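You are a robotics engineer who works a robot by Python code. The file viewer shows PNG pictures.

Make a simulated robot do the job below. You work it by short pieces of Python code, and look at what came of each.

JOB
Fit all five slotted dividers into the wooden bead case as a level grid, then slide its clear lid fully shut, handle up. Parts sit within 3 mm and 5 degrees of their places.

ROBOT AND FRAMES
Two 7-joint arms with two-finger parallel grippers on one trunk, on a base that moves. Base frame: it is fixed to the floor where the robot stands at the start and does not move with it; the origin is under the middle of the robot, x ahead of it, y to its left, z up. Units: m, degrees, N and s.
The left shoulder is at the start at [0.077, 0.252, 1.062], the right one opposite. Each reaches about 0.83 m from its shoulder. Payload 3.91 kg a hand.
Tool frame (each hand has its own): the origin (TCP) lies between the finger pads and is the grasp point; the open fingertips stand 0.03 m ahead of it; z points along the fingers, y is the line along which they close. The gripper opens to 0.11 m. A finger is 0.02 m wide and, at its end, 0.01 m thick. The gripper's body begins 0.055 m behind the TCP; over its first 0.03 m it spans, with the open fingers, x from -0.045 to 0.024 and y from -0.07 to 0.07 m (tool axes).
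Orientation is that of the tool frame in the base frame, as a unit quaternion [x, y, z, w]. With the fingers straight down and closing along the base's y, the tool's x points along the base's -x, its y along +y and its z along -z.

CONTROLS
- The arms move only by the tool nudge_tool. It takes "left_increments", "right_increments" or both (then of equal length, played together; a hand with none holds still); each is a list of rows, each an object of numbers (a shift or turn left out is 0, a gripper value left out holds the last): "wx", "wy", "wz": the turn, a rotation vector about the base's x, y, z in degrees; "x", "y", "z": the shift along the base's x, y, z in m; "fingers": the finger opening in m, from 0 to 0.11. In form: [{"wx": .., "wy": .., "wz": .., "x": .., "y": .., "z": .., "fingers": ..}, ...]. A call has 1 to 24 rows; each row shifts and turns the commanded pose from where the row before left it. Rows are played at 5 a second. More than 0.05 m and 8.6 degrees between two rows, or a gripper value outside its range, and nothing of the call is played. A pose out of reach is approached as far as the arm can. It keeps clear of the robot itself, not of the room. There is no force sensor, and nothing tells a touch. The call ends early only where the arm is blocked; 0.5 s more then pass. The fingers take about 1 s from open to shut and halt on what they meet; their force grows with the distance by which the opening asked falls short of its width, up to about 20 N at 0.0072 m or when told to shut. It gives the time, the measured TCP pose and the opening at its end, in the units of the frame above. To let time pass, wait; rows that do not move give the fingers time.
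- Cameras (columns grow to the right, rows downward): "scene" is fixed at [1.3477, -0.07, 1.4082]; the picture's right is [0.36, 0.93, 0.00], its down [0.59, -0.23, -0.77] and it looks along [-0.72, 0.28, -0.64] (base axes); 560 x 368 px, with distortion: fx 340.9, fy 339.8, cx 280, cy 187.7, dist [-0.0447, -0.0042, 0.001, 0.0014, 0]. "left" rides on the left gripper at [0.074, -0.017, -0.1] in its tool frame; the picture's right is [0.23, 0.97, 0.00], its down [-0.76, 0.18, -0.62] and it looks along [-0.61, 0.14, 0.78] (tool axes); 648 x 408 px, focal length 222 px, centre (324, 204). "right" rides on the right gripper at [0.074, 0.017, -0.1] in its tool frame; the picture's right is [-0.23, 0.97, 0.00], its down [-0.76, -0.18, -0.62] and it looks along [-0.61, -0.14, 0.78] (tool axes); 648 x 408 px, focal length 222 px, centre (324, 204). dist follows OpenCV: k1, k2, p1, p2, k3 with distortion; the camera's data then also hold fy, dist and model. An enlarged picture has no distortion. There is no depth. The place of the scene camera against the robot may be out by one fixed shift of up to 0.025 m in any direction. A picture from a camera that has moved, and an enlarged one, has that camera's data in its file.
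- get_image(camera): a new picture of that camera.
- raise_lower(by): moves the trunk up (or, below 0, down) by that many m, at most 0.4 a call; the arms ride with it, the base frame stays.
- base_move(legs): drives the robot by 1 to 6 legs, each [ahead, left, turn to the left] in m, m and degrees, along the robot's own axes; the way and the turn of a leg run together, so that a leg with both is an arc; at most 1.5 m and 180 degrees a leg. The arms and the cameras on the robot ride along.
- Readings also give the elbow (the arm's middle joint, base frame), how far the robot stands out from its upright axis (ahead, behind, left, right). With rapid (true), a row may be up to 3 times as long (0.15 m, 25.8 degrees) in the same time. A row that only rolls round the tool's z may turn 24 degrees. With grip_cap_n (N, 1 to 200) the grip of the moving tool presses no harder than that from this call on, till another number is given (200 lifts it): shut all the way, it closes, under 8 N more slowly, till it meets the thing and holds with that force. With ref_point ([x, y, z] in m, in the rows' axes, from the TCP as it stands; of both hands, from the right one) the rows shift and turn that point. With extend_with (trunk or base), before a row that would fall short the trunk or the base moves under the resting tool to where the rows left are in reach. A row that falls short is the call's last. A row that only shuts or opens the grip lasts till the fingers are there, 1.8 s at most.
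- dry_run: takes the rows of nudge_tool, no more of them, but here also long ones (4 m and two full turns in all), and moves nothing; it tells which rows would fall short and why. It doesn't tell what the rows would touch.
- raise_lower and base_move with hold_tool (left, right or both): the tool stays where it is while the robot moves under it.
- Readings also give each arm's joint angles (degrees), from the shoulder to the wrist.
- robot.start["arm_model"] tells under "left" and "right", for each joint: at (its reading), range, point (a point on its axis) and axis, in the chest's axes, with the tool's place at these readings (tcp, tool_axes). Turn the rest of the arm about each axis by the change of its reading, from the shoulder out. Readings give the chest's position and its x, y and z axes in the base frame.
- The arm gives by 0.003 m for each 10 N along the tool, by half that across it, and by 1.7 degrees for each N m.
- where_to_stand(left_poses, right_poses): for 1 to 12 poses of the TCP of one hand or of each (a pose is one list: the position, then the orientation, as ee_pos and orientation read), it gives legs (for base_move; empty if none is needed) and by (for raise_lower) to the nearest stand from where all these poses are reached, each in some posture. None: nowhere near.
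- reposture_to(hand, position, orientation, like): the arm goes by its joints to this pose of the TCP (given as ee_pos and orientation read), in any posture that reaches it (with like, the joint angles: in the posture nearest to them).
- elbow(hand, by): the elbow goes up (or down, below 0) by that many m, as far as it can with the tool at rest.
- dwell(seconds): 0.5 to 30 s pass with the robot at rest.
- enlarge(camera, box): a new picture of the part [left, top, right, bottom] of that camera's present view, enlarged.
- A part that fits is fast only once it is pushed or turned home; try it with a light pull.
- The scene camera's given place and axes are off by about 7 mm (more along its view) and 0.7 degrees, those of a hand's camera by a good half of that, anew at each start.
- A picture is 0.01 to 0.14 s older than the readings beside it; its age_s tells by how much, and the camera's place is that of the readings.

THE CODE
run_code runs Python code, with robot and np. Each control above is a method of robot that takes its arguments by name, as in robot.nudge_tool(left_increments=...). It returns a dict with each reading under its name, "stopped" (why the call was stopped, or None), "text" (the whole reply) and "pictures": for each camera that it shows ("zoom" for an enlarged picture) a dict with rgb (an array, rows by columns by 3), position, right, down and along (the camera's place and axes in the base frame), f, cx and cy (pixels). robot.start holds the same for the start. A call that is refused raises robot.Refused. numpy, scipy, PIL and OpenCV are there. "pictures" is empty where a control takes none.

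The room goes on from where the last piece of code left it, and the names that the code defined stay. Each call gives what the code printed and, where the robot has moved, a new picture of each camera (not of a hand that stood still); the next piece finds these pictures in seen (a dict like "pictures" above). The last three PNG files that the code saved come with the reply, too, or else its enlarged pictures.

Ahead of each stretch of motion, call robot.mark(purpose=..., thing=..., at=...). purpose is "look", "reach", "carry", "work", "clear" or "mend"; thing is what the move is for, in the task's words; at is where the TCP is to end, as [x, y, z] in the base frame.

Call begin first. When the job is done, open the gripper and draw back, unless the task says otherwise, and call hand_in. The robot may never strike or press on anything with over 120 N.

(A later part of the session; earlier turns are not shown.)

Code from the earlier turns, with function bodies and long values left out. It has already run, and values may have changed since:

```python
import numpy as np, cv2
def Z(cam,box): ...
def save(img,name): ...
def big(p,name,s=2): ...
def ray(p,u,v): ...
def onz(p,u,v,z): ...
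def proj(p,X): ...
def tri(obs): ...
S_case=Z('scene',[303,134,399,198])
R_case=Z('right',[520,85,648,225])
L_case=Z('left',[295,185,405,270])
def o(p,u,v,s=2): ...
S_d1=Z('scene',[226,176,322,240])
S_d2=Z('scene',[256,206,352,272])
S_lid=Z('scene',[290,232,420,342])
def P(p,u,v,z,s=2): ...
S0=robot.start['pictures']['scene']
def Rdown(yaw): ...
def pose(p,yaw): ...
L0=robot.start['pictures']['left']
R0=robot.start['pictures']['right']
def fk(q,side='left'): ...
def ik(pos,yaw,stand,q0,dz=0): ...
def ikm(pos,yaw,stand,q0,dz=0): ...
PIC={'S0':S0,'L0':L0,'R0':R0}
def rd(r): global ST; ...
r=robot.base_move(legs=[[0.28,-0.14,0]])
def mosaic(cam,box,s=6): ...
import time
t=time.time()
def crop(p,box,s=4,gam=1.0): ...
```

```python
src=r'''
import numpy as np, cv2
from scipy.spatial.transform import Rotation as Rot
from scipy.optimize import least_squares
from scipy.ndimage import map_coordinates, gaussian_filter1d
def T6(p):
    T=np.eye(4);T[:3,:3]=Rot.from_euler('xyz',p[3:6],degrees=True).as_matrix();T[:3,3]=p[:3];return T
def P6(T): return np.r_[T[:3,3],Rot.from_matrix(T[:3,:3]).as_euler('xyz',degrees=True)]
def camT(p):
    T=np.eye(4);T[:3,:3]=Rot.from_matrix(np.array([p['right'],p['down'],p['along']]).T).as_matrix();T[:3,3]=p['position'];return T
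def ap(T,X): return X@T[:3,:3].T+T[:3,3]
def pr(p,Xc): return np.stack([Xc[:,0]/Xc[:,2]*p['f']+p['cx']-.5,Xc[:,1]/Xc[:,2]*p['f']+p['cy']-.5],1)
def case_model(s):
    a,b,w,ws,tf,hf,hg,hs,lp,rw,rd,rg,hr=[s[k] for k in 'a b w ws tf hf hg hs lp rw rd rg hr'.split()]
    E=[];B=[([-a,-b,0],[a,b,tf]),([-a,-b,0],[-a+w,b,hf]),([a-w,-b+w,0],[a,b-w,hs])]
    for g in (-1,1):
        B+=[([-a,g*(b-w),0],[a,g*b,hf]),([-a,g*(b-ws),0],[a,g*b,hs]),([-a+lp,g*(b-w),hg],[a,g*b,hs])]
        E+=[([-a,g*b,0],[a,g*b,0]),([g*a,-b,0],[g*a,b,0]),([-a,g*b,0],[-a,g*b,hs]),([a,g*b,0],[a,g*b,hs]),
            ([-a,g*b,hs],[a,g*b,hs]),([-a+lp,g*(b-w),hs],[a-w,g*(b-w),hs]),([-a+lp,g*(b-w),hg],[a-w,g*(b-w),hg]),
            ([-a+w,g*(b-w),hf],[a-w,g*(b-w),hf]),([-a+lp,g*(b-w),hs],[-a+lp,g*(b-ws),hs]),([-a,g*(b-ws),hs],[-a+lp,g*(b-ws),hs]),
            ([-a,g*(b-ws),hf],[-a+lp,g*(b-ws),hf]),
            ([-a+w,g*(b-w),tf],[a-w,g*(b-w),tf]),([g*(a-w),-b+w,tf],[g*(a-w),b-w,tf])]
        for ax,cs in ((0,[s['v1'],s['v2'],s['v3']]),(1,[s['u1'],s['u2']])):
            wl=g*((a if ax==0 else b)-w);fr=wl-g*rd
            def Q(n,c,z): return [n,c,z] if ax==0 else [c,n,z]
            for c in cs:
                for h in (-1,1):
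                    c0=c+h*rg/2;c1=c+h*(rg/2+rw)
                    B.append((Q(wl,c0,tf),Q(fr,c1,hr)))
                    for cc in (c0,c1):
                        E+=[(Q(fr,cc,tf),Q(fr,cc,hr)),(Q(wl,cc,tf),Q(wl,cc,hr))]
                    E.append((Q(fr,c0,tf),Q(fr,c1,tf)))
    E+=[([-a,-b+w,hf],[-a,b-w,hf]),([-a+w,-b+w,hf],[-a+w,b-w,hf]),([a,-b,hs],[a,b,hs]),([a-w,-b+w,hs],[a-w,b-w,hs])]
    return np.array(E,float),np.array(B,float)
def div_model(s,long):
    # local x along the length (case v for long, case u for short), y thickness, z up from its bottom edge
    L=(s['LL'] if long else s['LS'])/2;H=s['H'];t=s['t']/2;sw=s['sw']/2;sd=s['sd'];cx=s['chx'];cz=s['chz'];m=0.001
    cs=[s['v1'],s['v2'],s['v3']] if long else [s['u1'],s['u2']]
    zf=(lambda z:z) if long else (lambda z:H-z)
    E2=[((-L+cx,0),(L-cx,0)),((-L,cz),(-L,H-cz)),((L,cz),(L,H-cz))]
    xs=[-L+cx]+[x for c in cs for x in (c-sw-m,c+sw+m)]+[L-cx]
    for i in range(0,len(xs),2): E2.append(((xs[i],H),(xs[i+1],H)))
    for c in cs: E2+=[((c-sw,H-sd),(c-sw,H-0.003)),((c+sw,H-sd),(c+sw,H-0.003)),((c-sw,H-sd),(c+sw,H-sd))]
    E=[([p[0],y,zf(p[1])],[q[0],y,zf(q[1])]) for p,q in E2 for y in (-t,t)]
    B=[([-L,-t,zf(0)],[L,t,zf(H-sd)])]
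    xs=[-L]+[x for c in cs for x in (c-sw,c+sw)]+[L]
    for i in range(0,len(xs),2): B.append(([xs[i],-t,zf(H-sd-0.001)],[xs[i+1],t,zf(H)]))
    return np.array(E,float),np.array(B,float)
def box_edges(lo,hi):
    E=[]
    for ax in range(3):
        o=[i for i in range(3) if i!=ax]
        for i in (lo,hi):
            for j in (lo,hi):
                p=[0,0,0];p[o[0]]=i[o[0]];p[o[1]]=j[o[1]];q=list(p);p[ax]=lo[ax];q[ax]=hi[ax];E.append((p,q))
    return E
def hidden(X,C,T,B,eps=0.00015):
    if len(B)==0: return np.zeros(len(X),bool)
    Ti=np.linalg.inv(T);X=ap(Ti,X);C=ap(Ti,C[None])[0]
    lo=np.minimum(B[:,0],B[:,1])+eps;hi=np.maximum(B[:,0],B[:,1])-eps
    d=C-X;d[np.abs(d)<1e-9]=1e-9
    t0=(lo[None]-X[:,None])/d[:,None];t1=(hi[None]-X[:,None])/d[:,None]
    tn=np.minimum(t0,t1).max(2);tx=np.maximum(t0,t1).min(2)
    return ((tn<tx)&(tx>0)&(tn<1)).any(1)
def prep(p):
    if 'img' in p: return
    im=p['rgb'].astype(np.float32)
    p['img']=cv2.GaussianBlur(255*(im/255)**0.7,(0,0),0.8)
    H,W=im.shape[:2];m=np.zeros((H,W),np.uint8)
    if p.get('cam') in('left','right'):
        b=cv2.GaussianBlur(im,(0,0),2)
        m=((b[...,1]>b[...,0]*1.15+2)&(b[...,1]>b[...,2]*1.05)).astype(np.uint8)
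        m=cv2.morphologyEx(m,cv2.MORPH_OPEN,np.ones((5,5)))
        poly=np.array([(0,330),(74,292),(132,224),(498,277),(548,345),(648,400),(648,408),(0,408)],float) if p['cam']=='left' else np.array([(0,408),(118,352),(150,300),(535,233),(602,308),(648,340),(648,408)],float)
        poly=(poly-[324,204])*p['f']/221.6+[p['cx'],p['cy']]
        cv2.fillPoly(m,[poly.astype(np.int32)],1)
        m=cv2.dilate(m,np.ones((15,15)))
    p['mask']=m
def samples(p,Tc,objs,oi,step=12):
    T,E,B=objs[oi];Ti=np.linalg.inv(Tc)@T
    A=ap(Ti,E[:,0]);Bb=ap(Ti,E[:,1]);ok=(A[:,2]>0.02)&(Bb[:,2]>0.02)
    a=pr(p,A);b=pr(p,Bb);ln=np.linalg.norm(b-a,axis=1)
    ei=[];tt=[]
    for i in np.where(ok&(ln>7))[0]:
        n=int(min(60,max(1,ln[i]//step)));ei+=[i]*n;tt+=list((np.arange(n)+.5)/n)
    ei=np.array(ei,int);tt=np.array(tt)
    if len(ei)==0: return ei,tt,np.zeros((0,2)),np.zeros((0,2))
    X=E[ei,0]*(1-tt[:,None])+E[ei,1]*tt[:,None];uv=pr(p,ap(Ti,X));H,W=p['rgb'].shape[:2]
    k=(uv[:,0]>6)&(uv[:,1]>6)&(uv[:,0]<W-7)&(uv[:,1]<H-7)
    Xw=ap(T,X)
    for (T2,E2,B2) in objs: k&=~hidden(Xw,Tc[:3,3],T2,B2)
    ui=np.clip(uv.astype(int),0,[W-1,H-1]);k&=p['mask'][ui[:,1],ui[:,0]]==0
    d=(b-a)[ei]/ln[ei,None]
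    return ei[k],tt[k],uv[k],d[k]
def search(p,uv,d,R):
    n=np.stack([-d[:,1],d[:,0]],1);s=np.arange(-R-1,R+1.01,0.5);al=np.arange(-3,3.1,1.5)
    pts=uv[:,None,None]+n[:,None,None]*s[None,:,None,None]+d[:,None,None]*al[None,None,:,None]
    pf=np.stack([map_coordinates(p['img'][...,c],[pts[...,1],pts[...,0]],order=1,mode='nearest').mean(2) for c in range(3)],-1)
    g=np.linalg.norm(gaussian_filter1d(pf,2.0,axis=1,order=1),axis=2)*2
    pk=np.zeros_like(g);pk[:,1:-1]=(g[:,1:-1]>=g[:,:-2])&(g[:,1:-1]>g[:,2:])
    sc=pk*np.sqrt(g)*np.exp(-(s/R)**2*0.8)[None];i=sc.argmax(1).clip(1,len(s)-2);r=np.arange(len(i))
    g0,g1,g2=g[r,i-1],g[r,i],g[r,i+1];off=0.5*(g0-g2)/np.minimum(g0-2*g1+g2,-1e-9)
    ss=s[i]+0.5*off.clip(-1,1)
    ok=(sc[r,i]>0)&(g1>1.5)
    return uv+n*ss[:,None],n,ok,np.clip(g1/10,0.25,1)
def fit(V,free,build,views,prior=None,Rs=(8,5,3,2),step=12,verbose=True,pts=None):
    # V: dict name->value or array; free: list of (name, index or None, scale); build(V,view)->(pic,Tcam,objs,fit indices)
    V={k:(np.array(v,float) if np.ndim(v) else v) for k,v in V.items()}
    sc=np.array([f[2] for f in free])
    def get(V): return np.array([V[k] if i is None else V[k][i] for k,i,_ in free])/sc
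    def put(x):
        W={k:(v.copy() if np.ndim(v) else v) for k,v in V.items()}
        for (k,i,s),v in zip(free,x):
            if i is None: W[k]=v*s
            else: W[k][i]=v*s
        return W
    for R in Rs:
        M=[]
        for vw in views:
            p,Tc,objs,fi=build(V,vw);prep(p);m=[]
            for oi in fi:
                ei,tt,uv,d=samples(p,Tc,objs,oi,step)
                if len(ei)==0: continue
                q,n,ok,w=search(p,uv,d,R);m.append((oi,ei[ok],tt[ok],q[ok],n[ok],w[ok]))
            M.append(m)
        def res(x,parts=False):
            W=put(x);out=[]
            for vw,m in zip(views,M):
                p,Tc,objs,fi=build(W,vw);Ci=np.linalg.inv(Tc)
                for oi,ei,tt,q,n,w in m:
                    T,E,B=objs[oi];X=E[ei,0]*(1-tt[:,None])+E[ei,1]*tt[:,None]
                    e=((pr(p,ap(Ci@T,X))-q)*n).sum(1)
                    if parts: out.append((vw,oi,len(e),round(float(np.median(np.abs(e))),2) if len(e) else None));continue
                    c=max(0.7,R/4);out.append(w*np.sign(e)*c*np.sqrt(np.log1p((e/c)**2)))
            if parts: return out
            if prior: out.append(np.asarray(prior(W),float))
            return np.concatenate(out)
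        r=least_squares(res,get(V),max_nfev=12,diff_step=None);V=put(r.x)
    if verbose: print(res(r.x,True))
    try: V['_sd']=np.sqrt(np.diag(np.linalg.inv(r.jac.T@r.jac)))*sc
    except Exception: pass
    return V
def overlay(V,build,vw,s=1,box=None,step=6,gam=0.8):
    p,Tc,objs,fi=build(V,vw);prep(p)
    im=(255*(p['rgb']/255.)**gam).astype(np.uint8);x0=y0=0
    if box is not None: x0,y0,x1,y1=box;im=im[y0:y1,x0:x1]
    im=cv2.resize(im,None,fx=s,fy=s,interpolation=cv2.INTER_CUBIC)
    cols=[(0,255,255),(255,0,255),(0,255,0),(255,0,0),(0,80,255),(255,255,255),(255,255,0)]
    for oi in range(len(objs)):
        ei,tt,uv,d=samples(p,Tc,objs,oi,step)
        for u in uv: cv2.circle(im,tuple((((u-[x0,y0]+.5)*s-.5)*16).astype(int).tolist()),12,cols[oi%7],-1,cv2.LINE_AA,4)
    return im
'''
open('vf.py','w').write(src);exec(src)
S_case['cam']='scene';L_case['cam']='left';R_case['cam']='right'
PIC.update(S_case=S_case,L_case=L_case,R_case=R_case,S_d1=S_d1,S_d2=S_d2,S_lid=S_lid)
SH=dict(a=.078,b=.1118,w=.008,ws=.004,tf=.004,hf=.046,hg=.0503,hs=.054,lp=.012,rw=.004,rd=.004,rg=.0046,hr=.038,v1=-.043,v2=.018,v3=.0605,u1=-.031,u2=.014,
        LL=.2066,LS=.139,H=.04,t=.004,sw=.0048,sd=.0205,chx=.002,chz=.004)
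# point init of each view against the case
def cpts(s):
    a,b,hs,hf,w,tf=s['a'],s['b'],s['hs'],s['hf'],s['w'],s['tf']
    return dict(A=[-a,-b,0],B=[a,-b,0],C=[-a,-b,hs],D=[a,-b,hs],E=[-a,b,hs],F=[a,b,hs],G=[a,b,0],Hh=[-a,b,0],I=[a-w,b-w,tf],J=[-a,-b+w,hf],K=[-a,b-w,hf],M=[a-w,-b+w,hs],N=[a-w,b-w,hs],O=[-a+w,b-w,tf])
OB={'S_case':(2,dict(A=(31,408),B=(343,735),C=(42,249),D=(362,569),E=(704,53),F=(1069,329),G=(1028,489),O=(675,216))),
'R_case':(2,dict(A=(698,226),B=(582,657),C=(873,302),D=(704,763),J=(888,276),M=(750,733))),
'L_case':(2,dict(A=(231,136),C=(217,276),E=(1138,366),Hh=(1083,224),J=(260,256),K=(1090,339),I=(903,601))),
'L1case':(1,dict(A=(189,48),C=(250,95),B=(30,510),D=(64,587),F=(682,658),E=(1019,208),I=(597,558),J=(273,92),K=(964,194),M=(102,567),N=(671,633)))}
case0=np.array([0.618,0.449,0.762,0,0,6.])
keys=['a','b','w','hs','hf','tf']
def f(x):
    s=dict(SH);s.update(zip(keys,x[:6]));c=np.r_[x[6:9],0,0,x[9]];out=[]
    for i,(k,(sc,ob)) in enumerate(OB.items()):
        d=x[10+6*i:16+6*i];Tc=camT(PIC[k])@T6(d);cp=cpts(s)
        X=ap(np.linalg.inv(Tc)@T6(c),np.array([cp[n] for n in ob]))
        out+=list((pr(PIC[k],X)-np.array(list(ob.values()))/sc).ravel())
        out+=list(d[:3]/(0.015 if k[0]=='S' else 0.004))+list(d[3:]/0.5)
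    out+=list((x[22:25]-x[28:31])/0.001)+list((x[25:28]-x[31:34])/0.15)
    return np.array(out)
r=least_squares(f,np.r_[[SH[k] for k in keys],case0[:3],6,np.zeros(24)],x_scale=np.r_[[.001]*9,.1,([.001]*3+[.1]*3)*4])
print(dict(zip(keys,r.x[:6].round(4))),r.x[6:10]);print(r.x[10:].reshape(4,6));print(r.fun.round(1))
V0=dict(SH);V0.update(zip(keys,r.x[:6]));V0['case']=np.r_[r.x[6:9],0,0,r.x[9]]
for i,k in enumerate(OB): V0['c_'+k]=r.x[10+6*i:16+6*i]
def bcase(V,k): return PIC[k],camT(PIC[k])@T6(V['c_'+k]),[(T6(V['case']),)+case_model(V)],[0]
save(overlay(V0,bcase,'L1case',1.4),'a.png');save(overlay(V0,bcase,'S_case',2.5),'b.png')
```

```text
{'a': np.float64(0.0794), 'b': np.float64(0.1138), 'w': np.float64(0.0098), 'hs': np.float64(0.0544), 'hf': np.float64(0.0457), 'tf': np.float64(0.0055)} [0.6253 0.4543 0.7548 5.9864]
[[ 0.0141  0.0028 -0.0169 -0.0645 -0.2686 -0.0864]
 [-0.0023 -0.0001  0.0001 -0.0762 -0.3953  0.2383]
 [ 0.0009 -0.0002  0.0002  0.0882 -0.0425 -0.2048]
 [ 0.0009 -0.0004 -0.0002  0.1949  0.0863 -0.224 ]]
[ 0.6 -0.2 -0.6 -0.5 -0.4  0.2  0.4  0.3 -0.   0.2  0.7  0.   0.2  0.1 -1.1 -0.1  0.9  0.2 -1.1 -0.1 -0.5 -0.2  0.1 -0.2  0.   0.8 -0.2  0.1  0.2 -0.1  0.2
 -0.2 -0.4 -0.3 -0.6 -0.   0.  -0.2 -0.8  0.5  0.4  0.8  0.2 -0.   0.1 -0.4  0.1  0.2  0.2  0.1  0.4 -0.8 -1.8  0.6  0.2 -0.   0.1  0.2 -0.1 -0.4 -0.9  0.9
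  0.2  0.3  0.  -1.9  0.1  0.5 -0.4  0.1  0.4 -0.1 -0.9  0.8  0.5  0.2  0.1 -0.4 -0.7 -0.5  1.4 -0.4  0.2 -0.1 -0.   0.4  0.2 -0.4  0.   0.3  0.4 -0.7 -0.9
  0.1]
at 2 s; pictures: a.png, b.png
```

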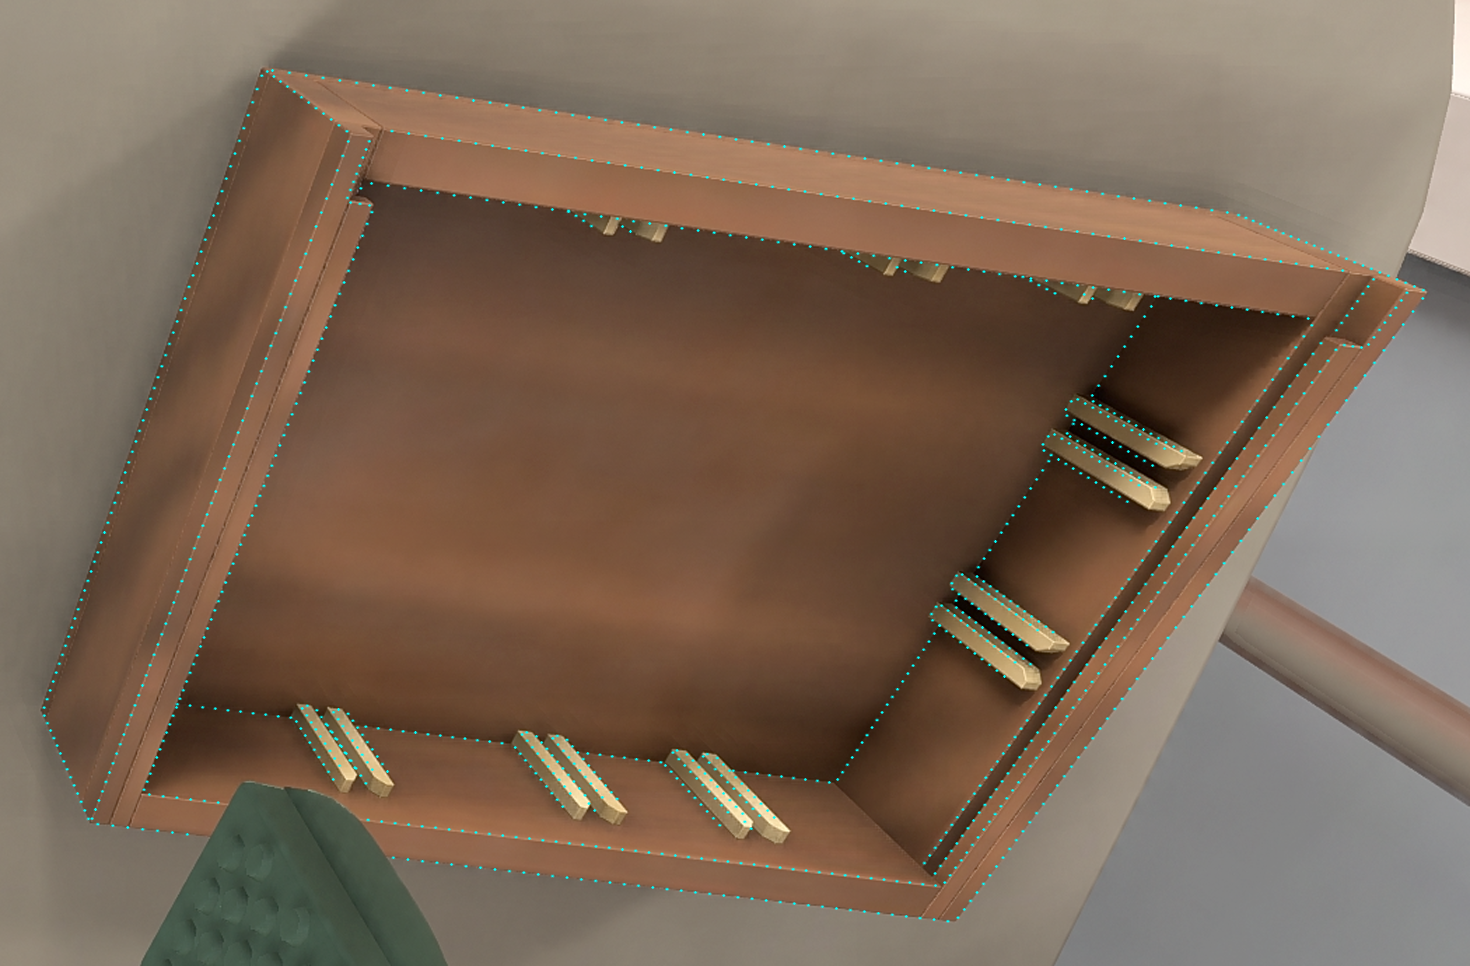

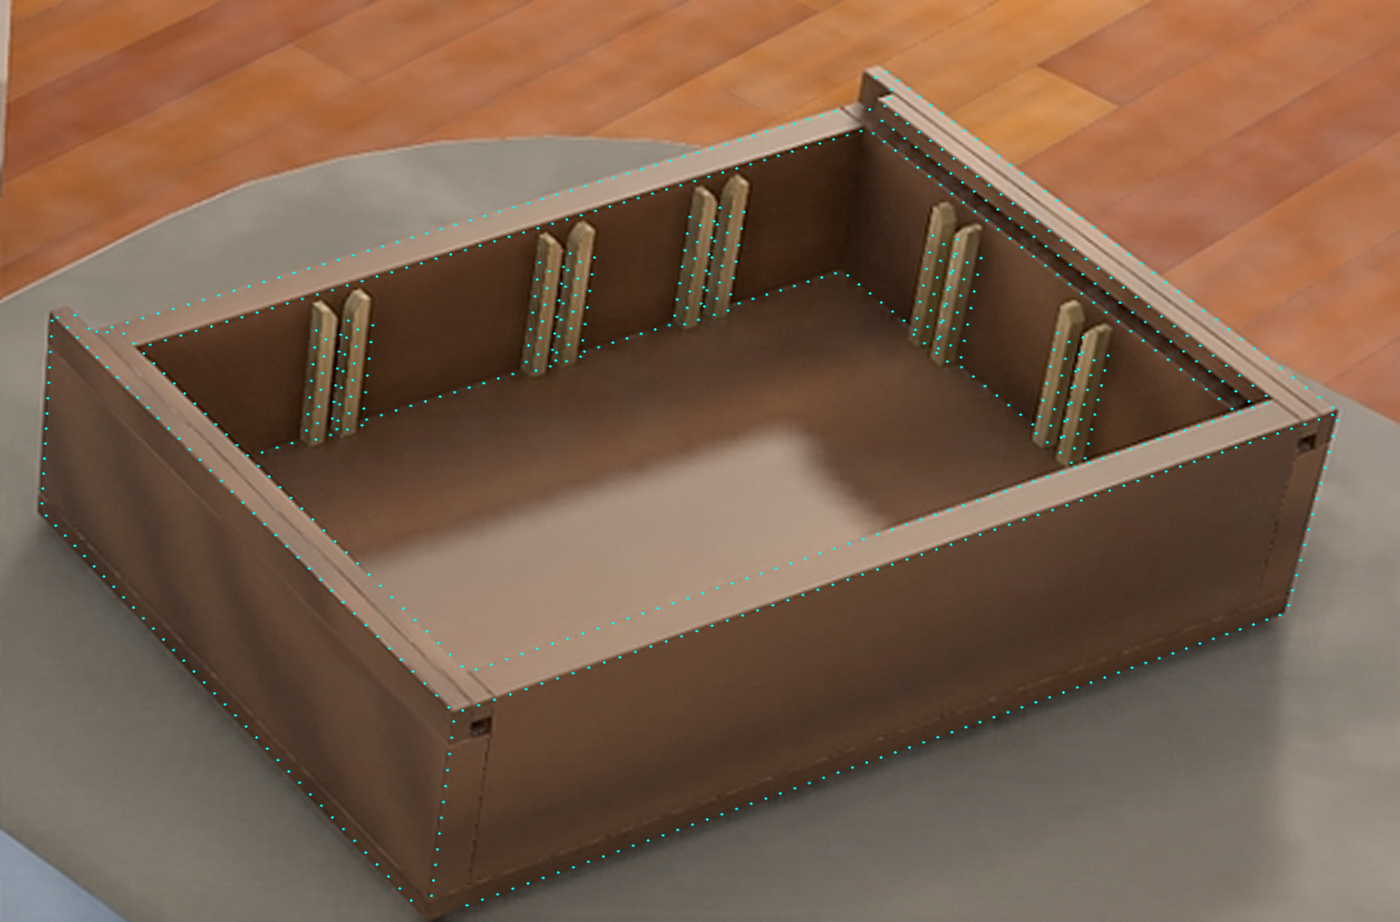

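```python
GRP={'S_case':'S','S_d1':'S','S_d2':'S','S_lid':'S','L_case':'L0','L1case':'L1','L1div':'L1','R_case':'R0','R1div':'R1'}
def camof(V,k):
    p=PIC[k];T=camT(p)
    if p['cam']!='scene': T=T@T6(V['n_'+GRP[k]])
    return T@T6(V['he_'+p['cam']])
for k in ('S_d1','S_d2','S_lid'): PIC[k]['cam']='scene'
V=dict(V0);V.update(ws=.0048,rw=.004,rg=.005,lp=.013,hr=.039)
V['he_scene']=V0['c_S_case'];V['he_left']=V0['c_L1case'];V['he_right']=V0['c_R_case']
for g in ('L0','L1','R0','R1'): V['n_'+g]=np.zeros(6)
V['n_L0']=V0['c_L_case']-V0['c_L1case']
def F6(n,idx=range(6)): return [(n,i,0.001 if i<3 else 0.1) for i in idx]
def FS(ns): return [(n,None,0.001) for n in ns.split()]
def prior(V):
    o=[]
    for k,v in V.items():
        if k.startswith('n_'): o+=list(v[:3]/0.0008)+list(v[3:]/0.1)
        if k.startswith('he_'): o+=list(v[:3]/(0.015 if 'scene' in k else 0.003))+list(v[3:]/(0.5 if 'scene' in k else 0.3))
    return np.array(o)*2
def bcase(V,k): return PIC[k],camof(V,k),[(T6(V['case']),)+case_model(V)],[0]
t=time.time()
cams=F6('he_scene')+F6('he_left')+F6('he_right')+F6('n_L0')+F6('n_L1')+F6('n_R0')
V=fit(V,FS('a b w ws tf hf hg hs lp rw rd rg v1 v2 v3 u1 u2')+F6('case',[0,1,2,5])+cams,bcase,['S_case','L_case','R_case','L1case'],prior,Rs=(5,4,3,2))
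print(time.time()-t)
def show(V,ks=None):
    print({k:round(v*1000,2) for k,v in V.items() if np.ndim(v)==0})
    for k,v in V.items():
        if np.ndim(v) and k[0]!='_' and not k.startswith('c_') and (ks is None or k in ks): print(k,v)
show(V)
save(overlay(V,bcase,'L1case',1.4),'a.png');save(overlay(V,bcase,'S_case',2.5),'b.png');save(overlay(V,bcase,'R_case',2.2),'c.png')
```

```text
[('S_case', 0, 384, 0.21), ('L_case', 0, 360, 0.32), ('R_case', 0, 266, 0.34), ('L1case', 0, 801, 0.21)]
12.938047647476196
{'a': np.float64(79.77), 'b': np.float64(114.53), 'w': np.float64(9.65), 'ws': np.float64(4.91), 'tf': np.float64(5.96), 'hf': np.float64(47.06), 'hg': np.float64(51.25), 'hs': np.float64(55.68), 'lp': np.float64(11.75), 'rw': np.float64(4.03), 'rd': np.float64(4.08), 'rg': np.float64(4.51), 'hr': 39.0, 'v1': np.float64(-43.82), 'v2': np.float64(18.14), 'v3': np.float64(61.98), 'u1': np.float64(-32.0), 'u2': np.float64(13.91), 'LL': 206.6, 'LS': 139.0, 'H': 40.0, 't': 4.0, 'sw': 4.8, 'sd': 20.5, 'chx': 2.0, 'chz': 4.0}
case [0.6248 0.4567 0.7514 0.     0.     5.8831]
he_scene [ 0.0107  0.0054 -0.0166  0.0227  0.0023  0.0741]
he_left [ 0.0019 -0.0005 -0.0002  0.2473  0.1159 -0.193 ]
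he_right [-0.0018  0.0004  0.0005  0.074  -0.2999  0.0313]
n_L0 [-0.      0.0003 -0.     -0.0025  0.0295 -0.0463]
n_L1 [ 0.0002 -0.0003 -0.      0.03   -0.0167  0.0249]
n_R0 [-0.0001  0.      0.      0.0082 -0.0333  0.0035]
n_R1 [0. 0. 0. 0. 0. 0.]
at 2 s; pictures: a.png, b.png, c.png
```

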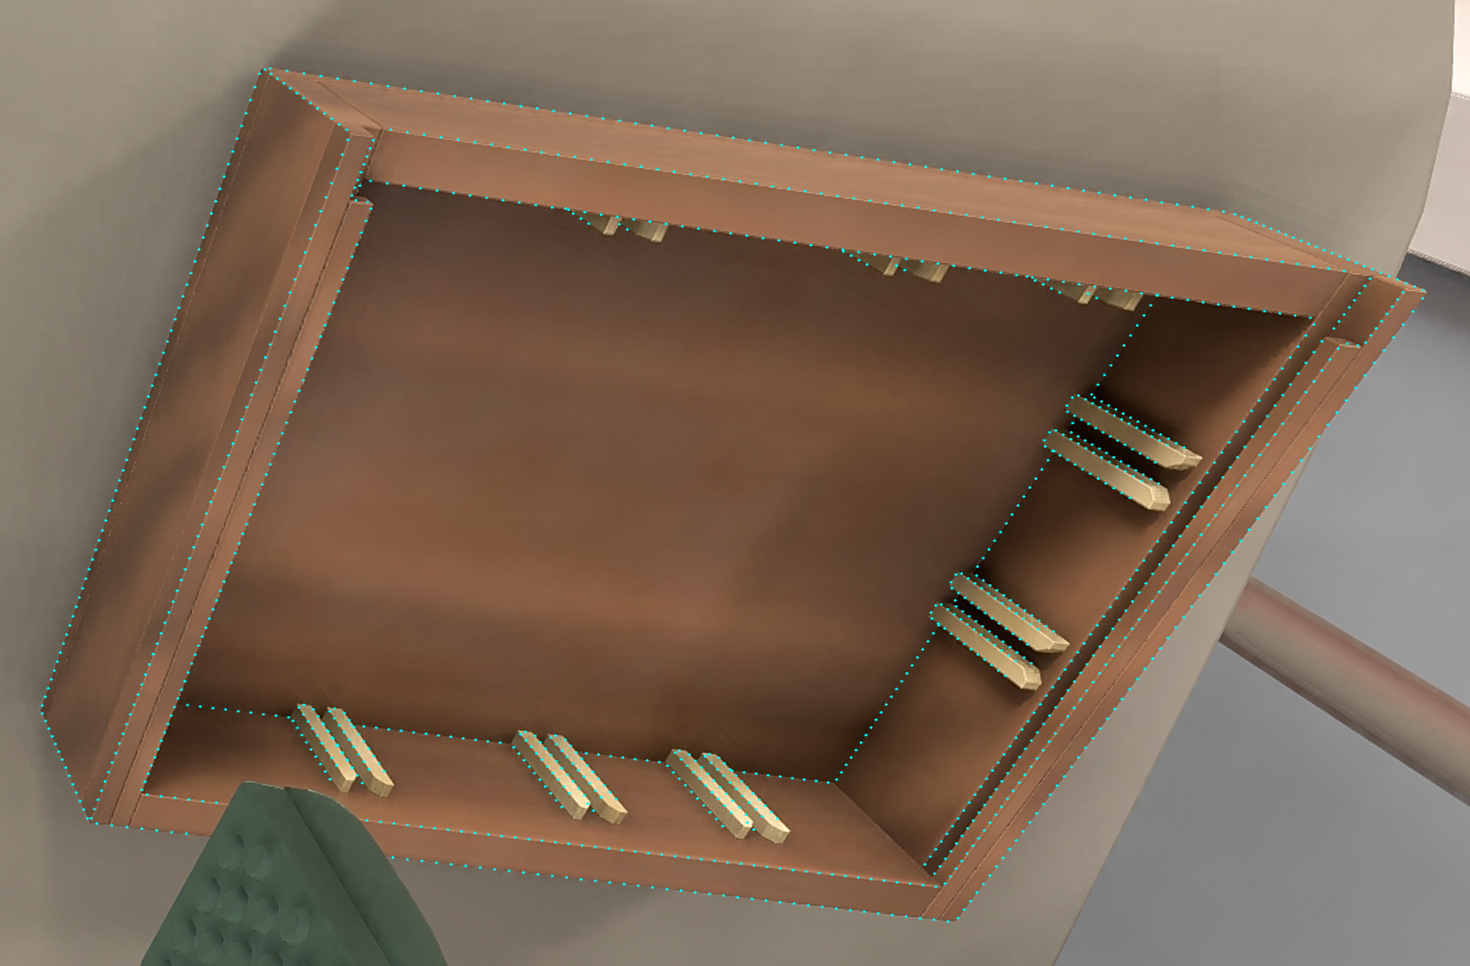

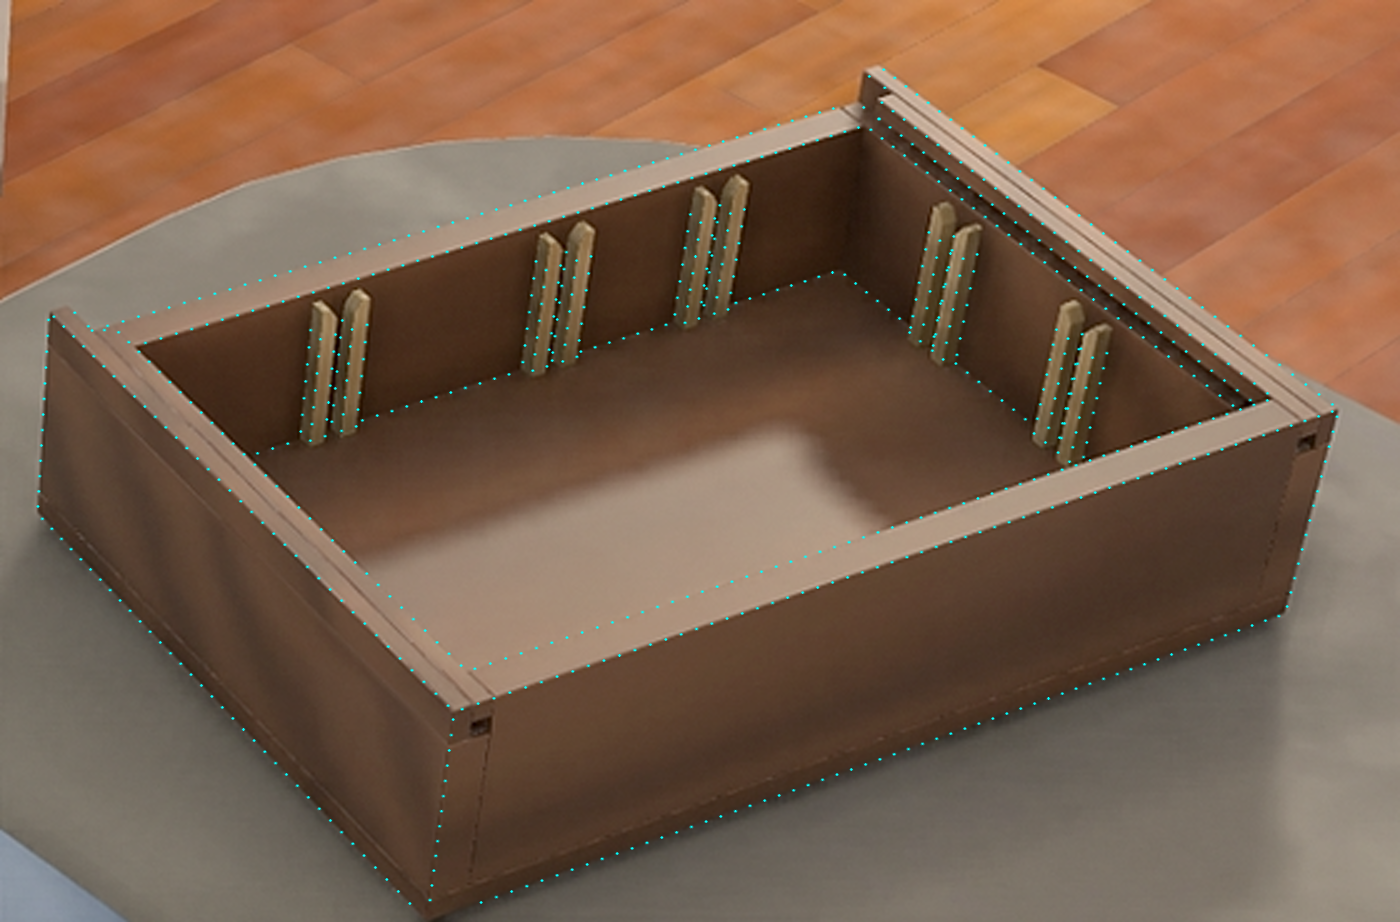

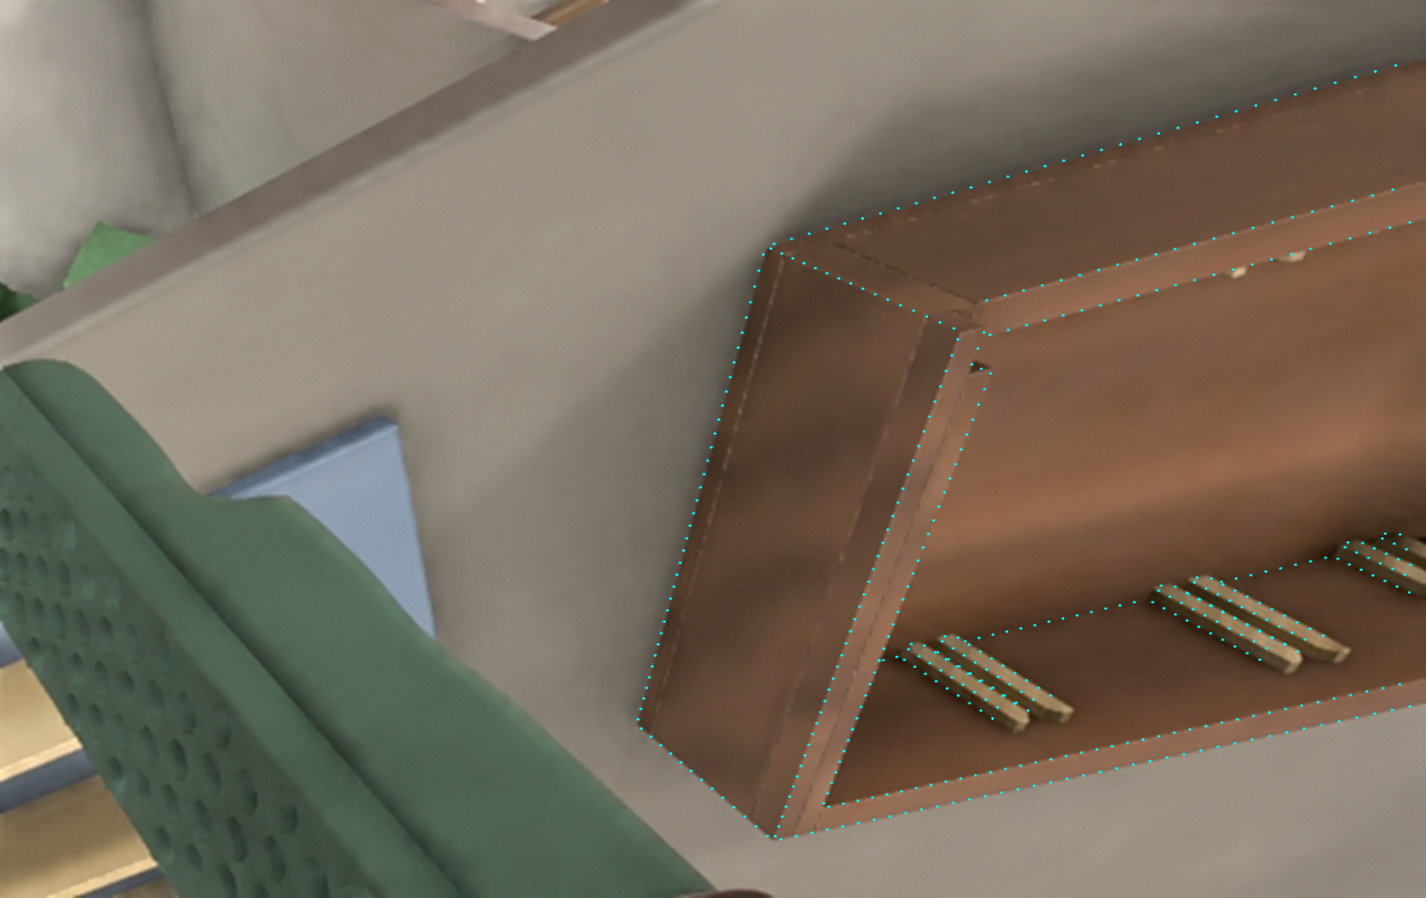

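```python
def bp(V,k,u,v,z):
    p=PIC[k];T=camof(V,k);d=T[:3,:3]@np.array([(u+.5-p['cx'])/p['f'],(v+.5-p['cy'])/p['f'],1]);return T[:3,3]+d*(z-T[2,3])/d[2]
def tri2(V,obs):
    A=np.zeros((3,3));b=np.zeros(3);R=[]
    for k,u,v in obs:
        o=camof(V,k)[:3,3];d=bp(V,k,u,v,0)-o;d/=np.linalg.norm(d);M=np.eye(3)-np.outer(d,d);A+=M;b+=M@o;R.append((o,d))
    X=np.linalg.solve(A,b);return X,np.array([np.linalg.norm(np.cross(X-o,d)) for o,d in R])
TP={'S1':([('L1div',231,238),('S_d1',54,138),('R1div',453,70)],[('L1div',683,193),('S_d1',271,27)]),
'L1':([('L1div',179,422),('S_d1',63,238),('R1div',323,418)],[('L1div',804,366),('S_d1',397,53)]),
'S2':([('L1div',327,561),('S_d1',202,273),('R1div',498,544)],[('L1div',709,529),('S_d1',425,142),('R1div',1158,217)]),
'S3':([('L1div',364,688),('S_d2',116,169),('R1div',514,715)],[('L1div',720,662),('S_d2',336,33),('R1div',1106,452)]),
'L2':([('L1div',313,805),('S_d2',141,291),('R1div',409,906)],[('L1div',816,769),('S_d2',476,65)])}
DN=['S1','L1','S2','S3','L2']
for k,(a,b) in TP.items():
    (A,ea),(B,eb)=tri2(V,a),tri2(V,b);d=B-A;h=np.degrees(np.arctan2(d[1],d[0]));print(k,A,B,ea,eb,np.linalg.norm(d),h)
    V['d_'+k]=np.r_[(A+B)/2-[0,0,0.04],0,0,h+(180 if k in('S1','L1','S3') else 0)]
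print('lid',tri2(V,[('L1div',827,836),('S_lid',291.5,19),('R1div',1112,713)]),tri2(V,[('L1div',347,869),('S_lid',81.5,174)]))
print('handle top',tri2(V,[('L1div',496,885),('S_lid',155.5,104.5),('R1div',608,938)]),tri2(V,[('L1div',674,873),('S_lid',233,49),('R1div',885,837)]))
print('mat',tri2(V,[('L1div',37,135),('R1div',42,158)]),tri2(V,[('L1div',888,48),('S_d1',340,15.5)]))
```

```text
S1 [0.6736 0.0691 0.7981] [0.6286 0.1968 0.7965] [0.0008 0.0008 0.0011] [0.0008 0.0008] 0.13534161439095113 109.40988051898303
L1 [0.7397 0.055  0.7976] [0.6722 0.2478 0.7975] [0.0007 0.0008 0.0008] [0.0007 0.0007] 0.2042684233110754 109.29698532894867
S2 [0.7832 0.1066 0.7977] [0.7391 0.2339 0.7975] [0.0008 0.0003 0.0008] [0.0011 0.0008 0.0011] 0.1347232919233196 109.08614778867792
S3 [0.8375 0.1248 0.798 ] [0.7942 0.2526 0.7976] [0.0007 0.0003 0.0007] [0.0012 0.001  0.0011] 0.13488438985659235 108.69885354758172
L2 [0.9037 0.1108 0.7978] [0.8363 0.3041 0.7971] [0.0004 0.0001 0.0005] [0.001 0.001] 0.20466074798662243 109.21136831083301
lid (array([0.8967, 0.3314, 0.7716]), array([0.0011, 0.0008, 0.0014])) (array([0.9663, 0.1257, 0.7715]), array([0.0002, 0.0002]))
handle top (array([0.9434, 0.1912, 0.7875]), array([0.001 , 0.0006, 0.0007])) (array([0.9188, 0.2661, 0.7874]), array([0.0011, 0.0006, 0.001 ]))
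mat (array([ 0.6731, -0.0024,  0.7535]), array([0.0007, 0.0007])) (array([0.5848, 0.2515, 0.7563]), array([0.0001, 0.0001]))
at 2 s; pictures: none, as the robot has not moved
```

```python
def lid_model(s):
    # origin: middle of the handle-side edge, underside; x = slide direction
    lo=[0,-s['lw']/2,0];hi=[s['ll'],s['lw']/2,s['lt']]
    l2=[s['hx'],-s['hl']/2,s['lt']];h2=[s['hx']+s['hw'],s['hl']/2,s['lt']+s['hh']]
    return np.array(box_edges(lo,hi)+box_edges(l2,h2),float),np.array([(lo,hi),(l2,h2)],float)
V.update(LL=.2088,LS=.1388,lw=.2176,ll=.149,lt=.003,hx=.001,hl=.08,hw=.013,hh=.016)
V['lid']=np.array([0.9315,0.2285,0.769,0,0,18.7])
def ball(V,k):
    if 'case' in k: return bcase(V,k)
    mL=div_model(V,True);mS=div_model(V,False)
    objs=[(T6(V['d_'+n]),)+(mL if n[0]=='L' else mS) for n in DN]+[(T6(V['lid']),)+lid_model(V)]
    return PIC[k],camof(V,k),objs,range(6)
dv=sum([F6('d_'+n,[0,1,2,3,5]) for n in DN],[])+F6('lid',[0,1,2,5])
cams+=F6('n_R1')
t=time.time()
V1=fit(V,dv+FS('lw ll hl hw hh hx')+F6('he_right')+F6('he_scene')+F6('n_R1')+F6('n_R0'),ball,['S_case','R_case','S_d1','S_d2','S_lid','L1div','R1div'],prior,Rs=(6,4),step=16)
V1=fit(V1,dv+FS('LL LS H t sw sd lw ll lt hl hw hh hx a b w ws tf hf hg hs v1 v2 v3 u1 u2')+F6('case',[0,1,2,5])+cams,ball,list(GRP),prior,Rs=(3,2),step=16)
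print(time.time()-t);show(V1)
save(overlay(V1,ball,'L1div',1.5),'a.png');save(overlay(V1,ball,'S_lid',2.5),'b.png');save(overlay(V1,ball,'R1div',1.3),'c.png')
```

```text
[('S_case', 0, 282, 0.35), ('R_case', 0, 197, 0.34), ('S_d1', 0, 59, 0.28), ('S_d1', 1, 82, 0.39), ('S_d1', 2, 61, 0.42), ('S_d1', 3, 50, 0.35), ('S_d1', 4, 13, 0.23), ('S_d2', 1, 10, 0.55), ('S_d2', 2, 47, 0.55), ('S_d2', 3, 61, 0.43), ('S_d2', 4, 87, 0.38), ('S_d2', 5, 39, 0.52), ('S_lid', 3, 10, 0.25), ('S_lid', 4, 36, 0.35), ('S_lid', 5, 105, 1.18), ('L1div', 0, 89, 0.38), ('L1div', 1, 120, 0.25), ('L1div', 2, 80, 0.34), ('L1div', 3, 79, 0.37), ('L1div', 4, 103, 0.22), ('L1div', 5, 107, 0.25), ('R1div', 0, 33, 0.41), ('R1div', 1, 161, 0.11), ('R1div', 2, 156, 0.26), ('R1div', 3, 140, 0.15), ('R1div', 4, 175, 0.2), ('R1div', 5, 175, 0.39)]
[('S_case', 0, 282, 0.19), ('S_d1', 0, 57, 0.1), ('S_d1', 1, 81, 0.09), ('S_d1', 2, 60, 0.19), ('S_d1', 3, 51, 0.18), ('S_d1', 4, 12, 0.1), ('S_d2', 1, 10, 0.12), ('S_d2', 2, 45, 0.24), ('S_d2', 3, 59, 0.21), ('S_d2', 4, 84, 0.12), ('S_d2', 5, 37, 0.47), ('S_lid', 3, 9, 0.37), ('S_lid', 4, 36, 0.24), ('S_lid', 5, 99, 1.02), ('L_case', 0, 262, 0.34), ('L1case', 0, 593, 0.21), ('L1div', 0, 89, 0.15), ('L1div', 1, 120, 0.07), ('L1div', 2, 80, 0.14), ('L1div', 3, 76, 0.1), ('L1div', 4, 103, 0.11), ('L1div', 5, 107, 0.25), ('R_case', 0, 199, 0.34), ('R1div', 0, 32, 0.1), ('R1div', 1, 161, 0.15), ('R1div', 2, 156, 0.07), ('R1div', 3, 137, 0.11), ('R1div', 4, 173, 0.31), ('R1div', 5, 175, 0.4)]
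38.2440230846405
{'a': np.float64(79.89), 'b': np.float64(114.75), 'w': np.float64(9.67), 'ws': np.float64(4.93), 'tf': np.float64(6.0), 'hf': np.float64(47.1), 'hg': np.float64(51.33), 'hs': np.float64(55.78), 'lp': np.float64(11.75), 'rw': np.float64(4.03), 'rd': np.float64(4.08), 'rg': np.float64(4.51), 'hr': 39.0, 'v1': np.float64(-43.96), 'v2': np.float64(18.11), 'v3': np.float64(62.04), 'u1': np.float64(-32.03), 'u2': np.float64(13.98), 'LL': np.float64(208.51), 'LS': np.float64(138.43), 'H': np.float64(39.48), 't': np.float64(3.87), 'sw': np.float64(4.96), 'sd': np.float64(20.15), 'chx': 2.0, 'chz': 4.0, 'lw': np.float64(216.71), 'll': np.float64(149.34), 'lt': np.float64(3.32), 'hx': np.float64(0.56), 'hl': np.float64(79.02), 'hw': np.float64(13.6), 'hh': np.float64(13.76)}
case [0.6255 0.4575 0.751  0.     0.     5.9127]
he_scene [ 0.0118  0.0048 -0.0196 -0.054  -0.033   0.0298]
he_left [ 0.0017  0.0001 -0.0002  0.252   0.1581 -0.1935]
he_right [-0.0019 -0.0003  0.0004 -0.0449 -0.2724 -0.0149]
n_L0 [ 0.      0.0002 -0.0002 -0.0001  0.0349 -0.0422]
n_L1 [ 0.0001 -0.0002  0.0002  0.0281 -0.0174  0.0207]
n_R0 [ 0.      0.0003  0.0002  0.0076 -0.0431  0.0369]
n_R1 [-0.0001 -0.0003 -0.0001 -0.0126  0.0128 -0.0386]
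d_S1 [  0.6519   0.1326   0.7575   0.1153   0.     288.9903]
d_L1 [  0.7068   0.1515   0.7574   0.1686   0.     288.9839]
d_S2 [  0.7617   0.1702   0.7575  -0.0834   0.     108.9798]
d_S3 [  0.8166   0.1891   0.7576   0.0616   0.     288.9857]
d_L2 [  0.8715   0.208    0.7575  -0.1025   0.     108.9975]
lid [ 0.9307  0.2283  0.77    0.      0.     19.054 ]
at 2 s; pictures: a.png, b.png, c.png
```

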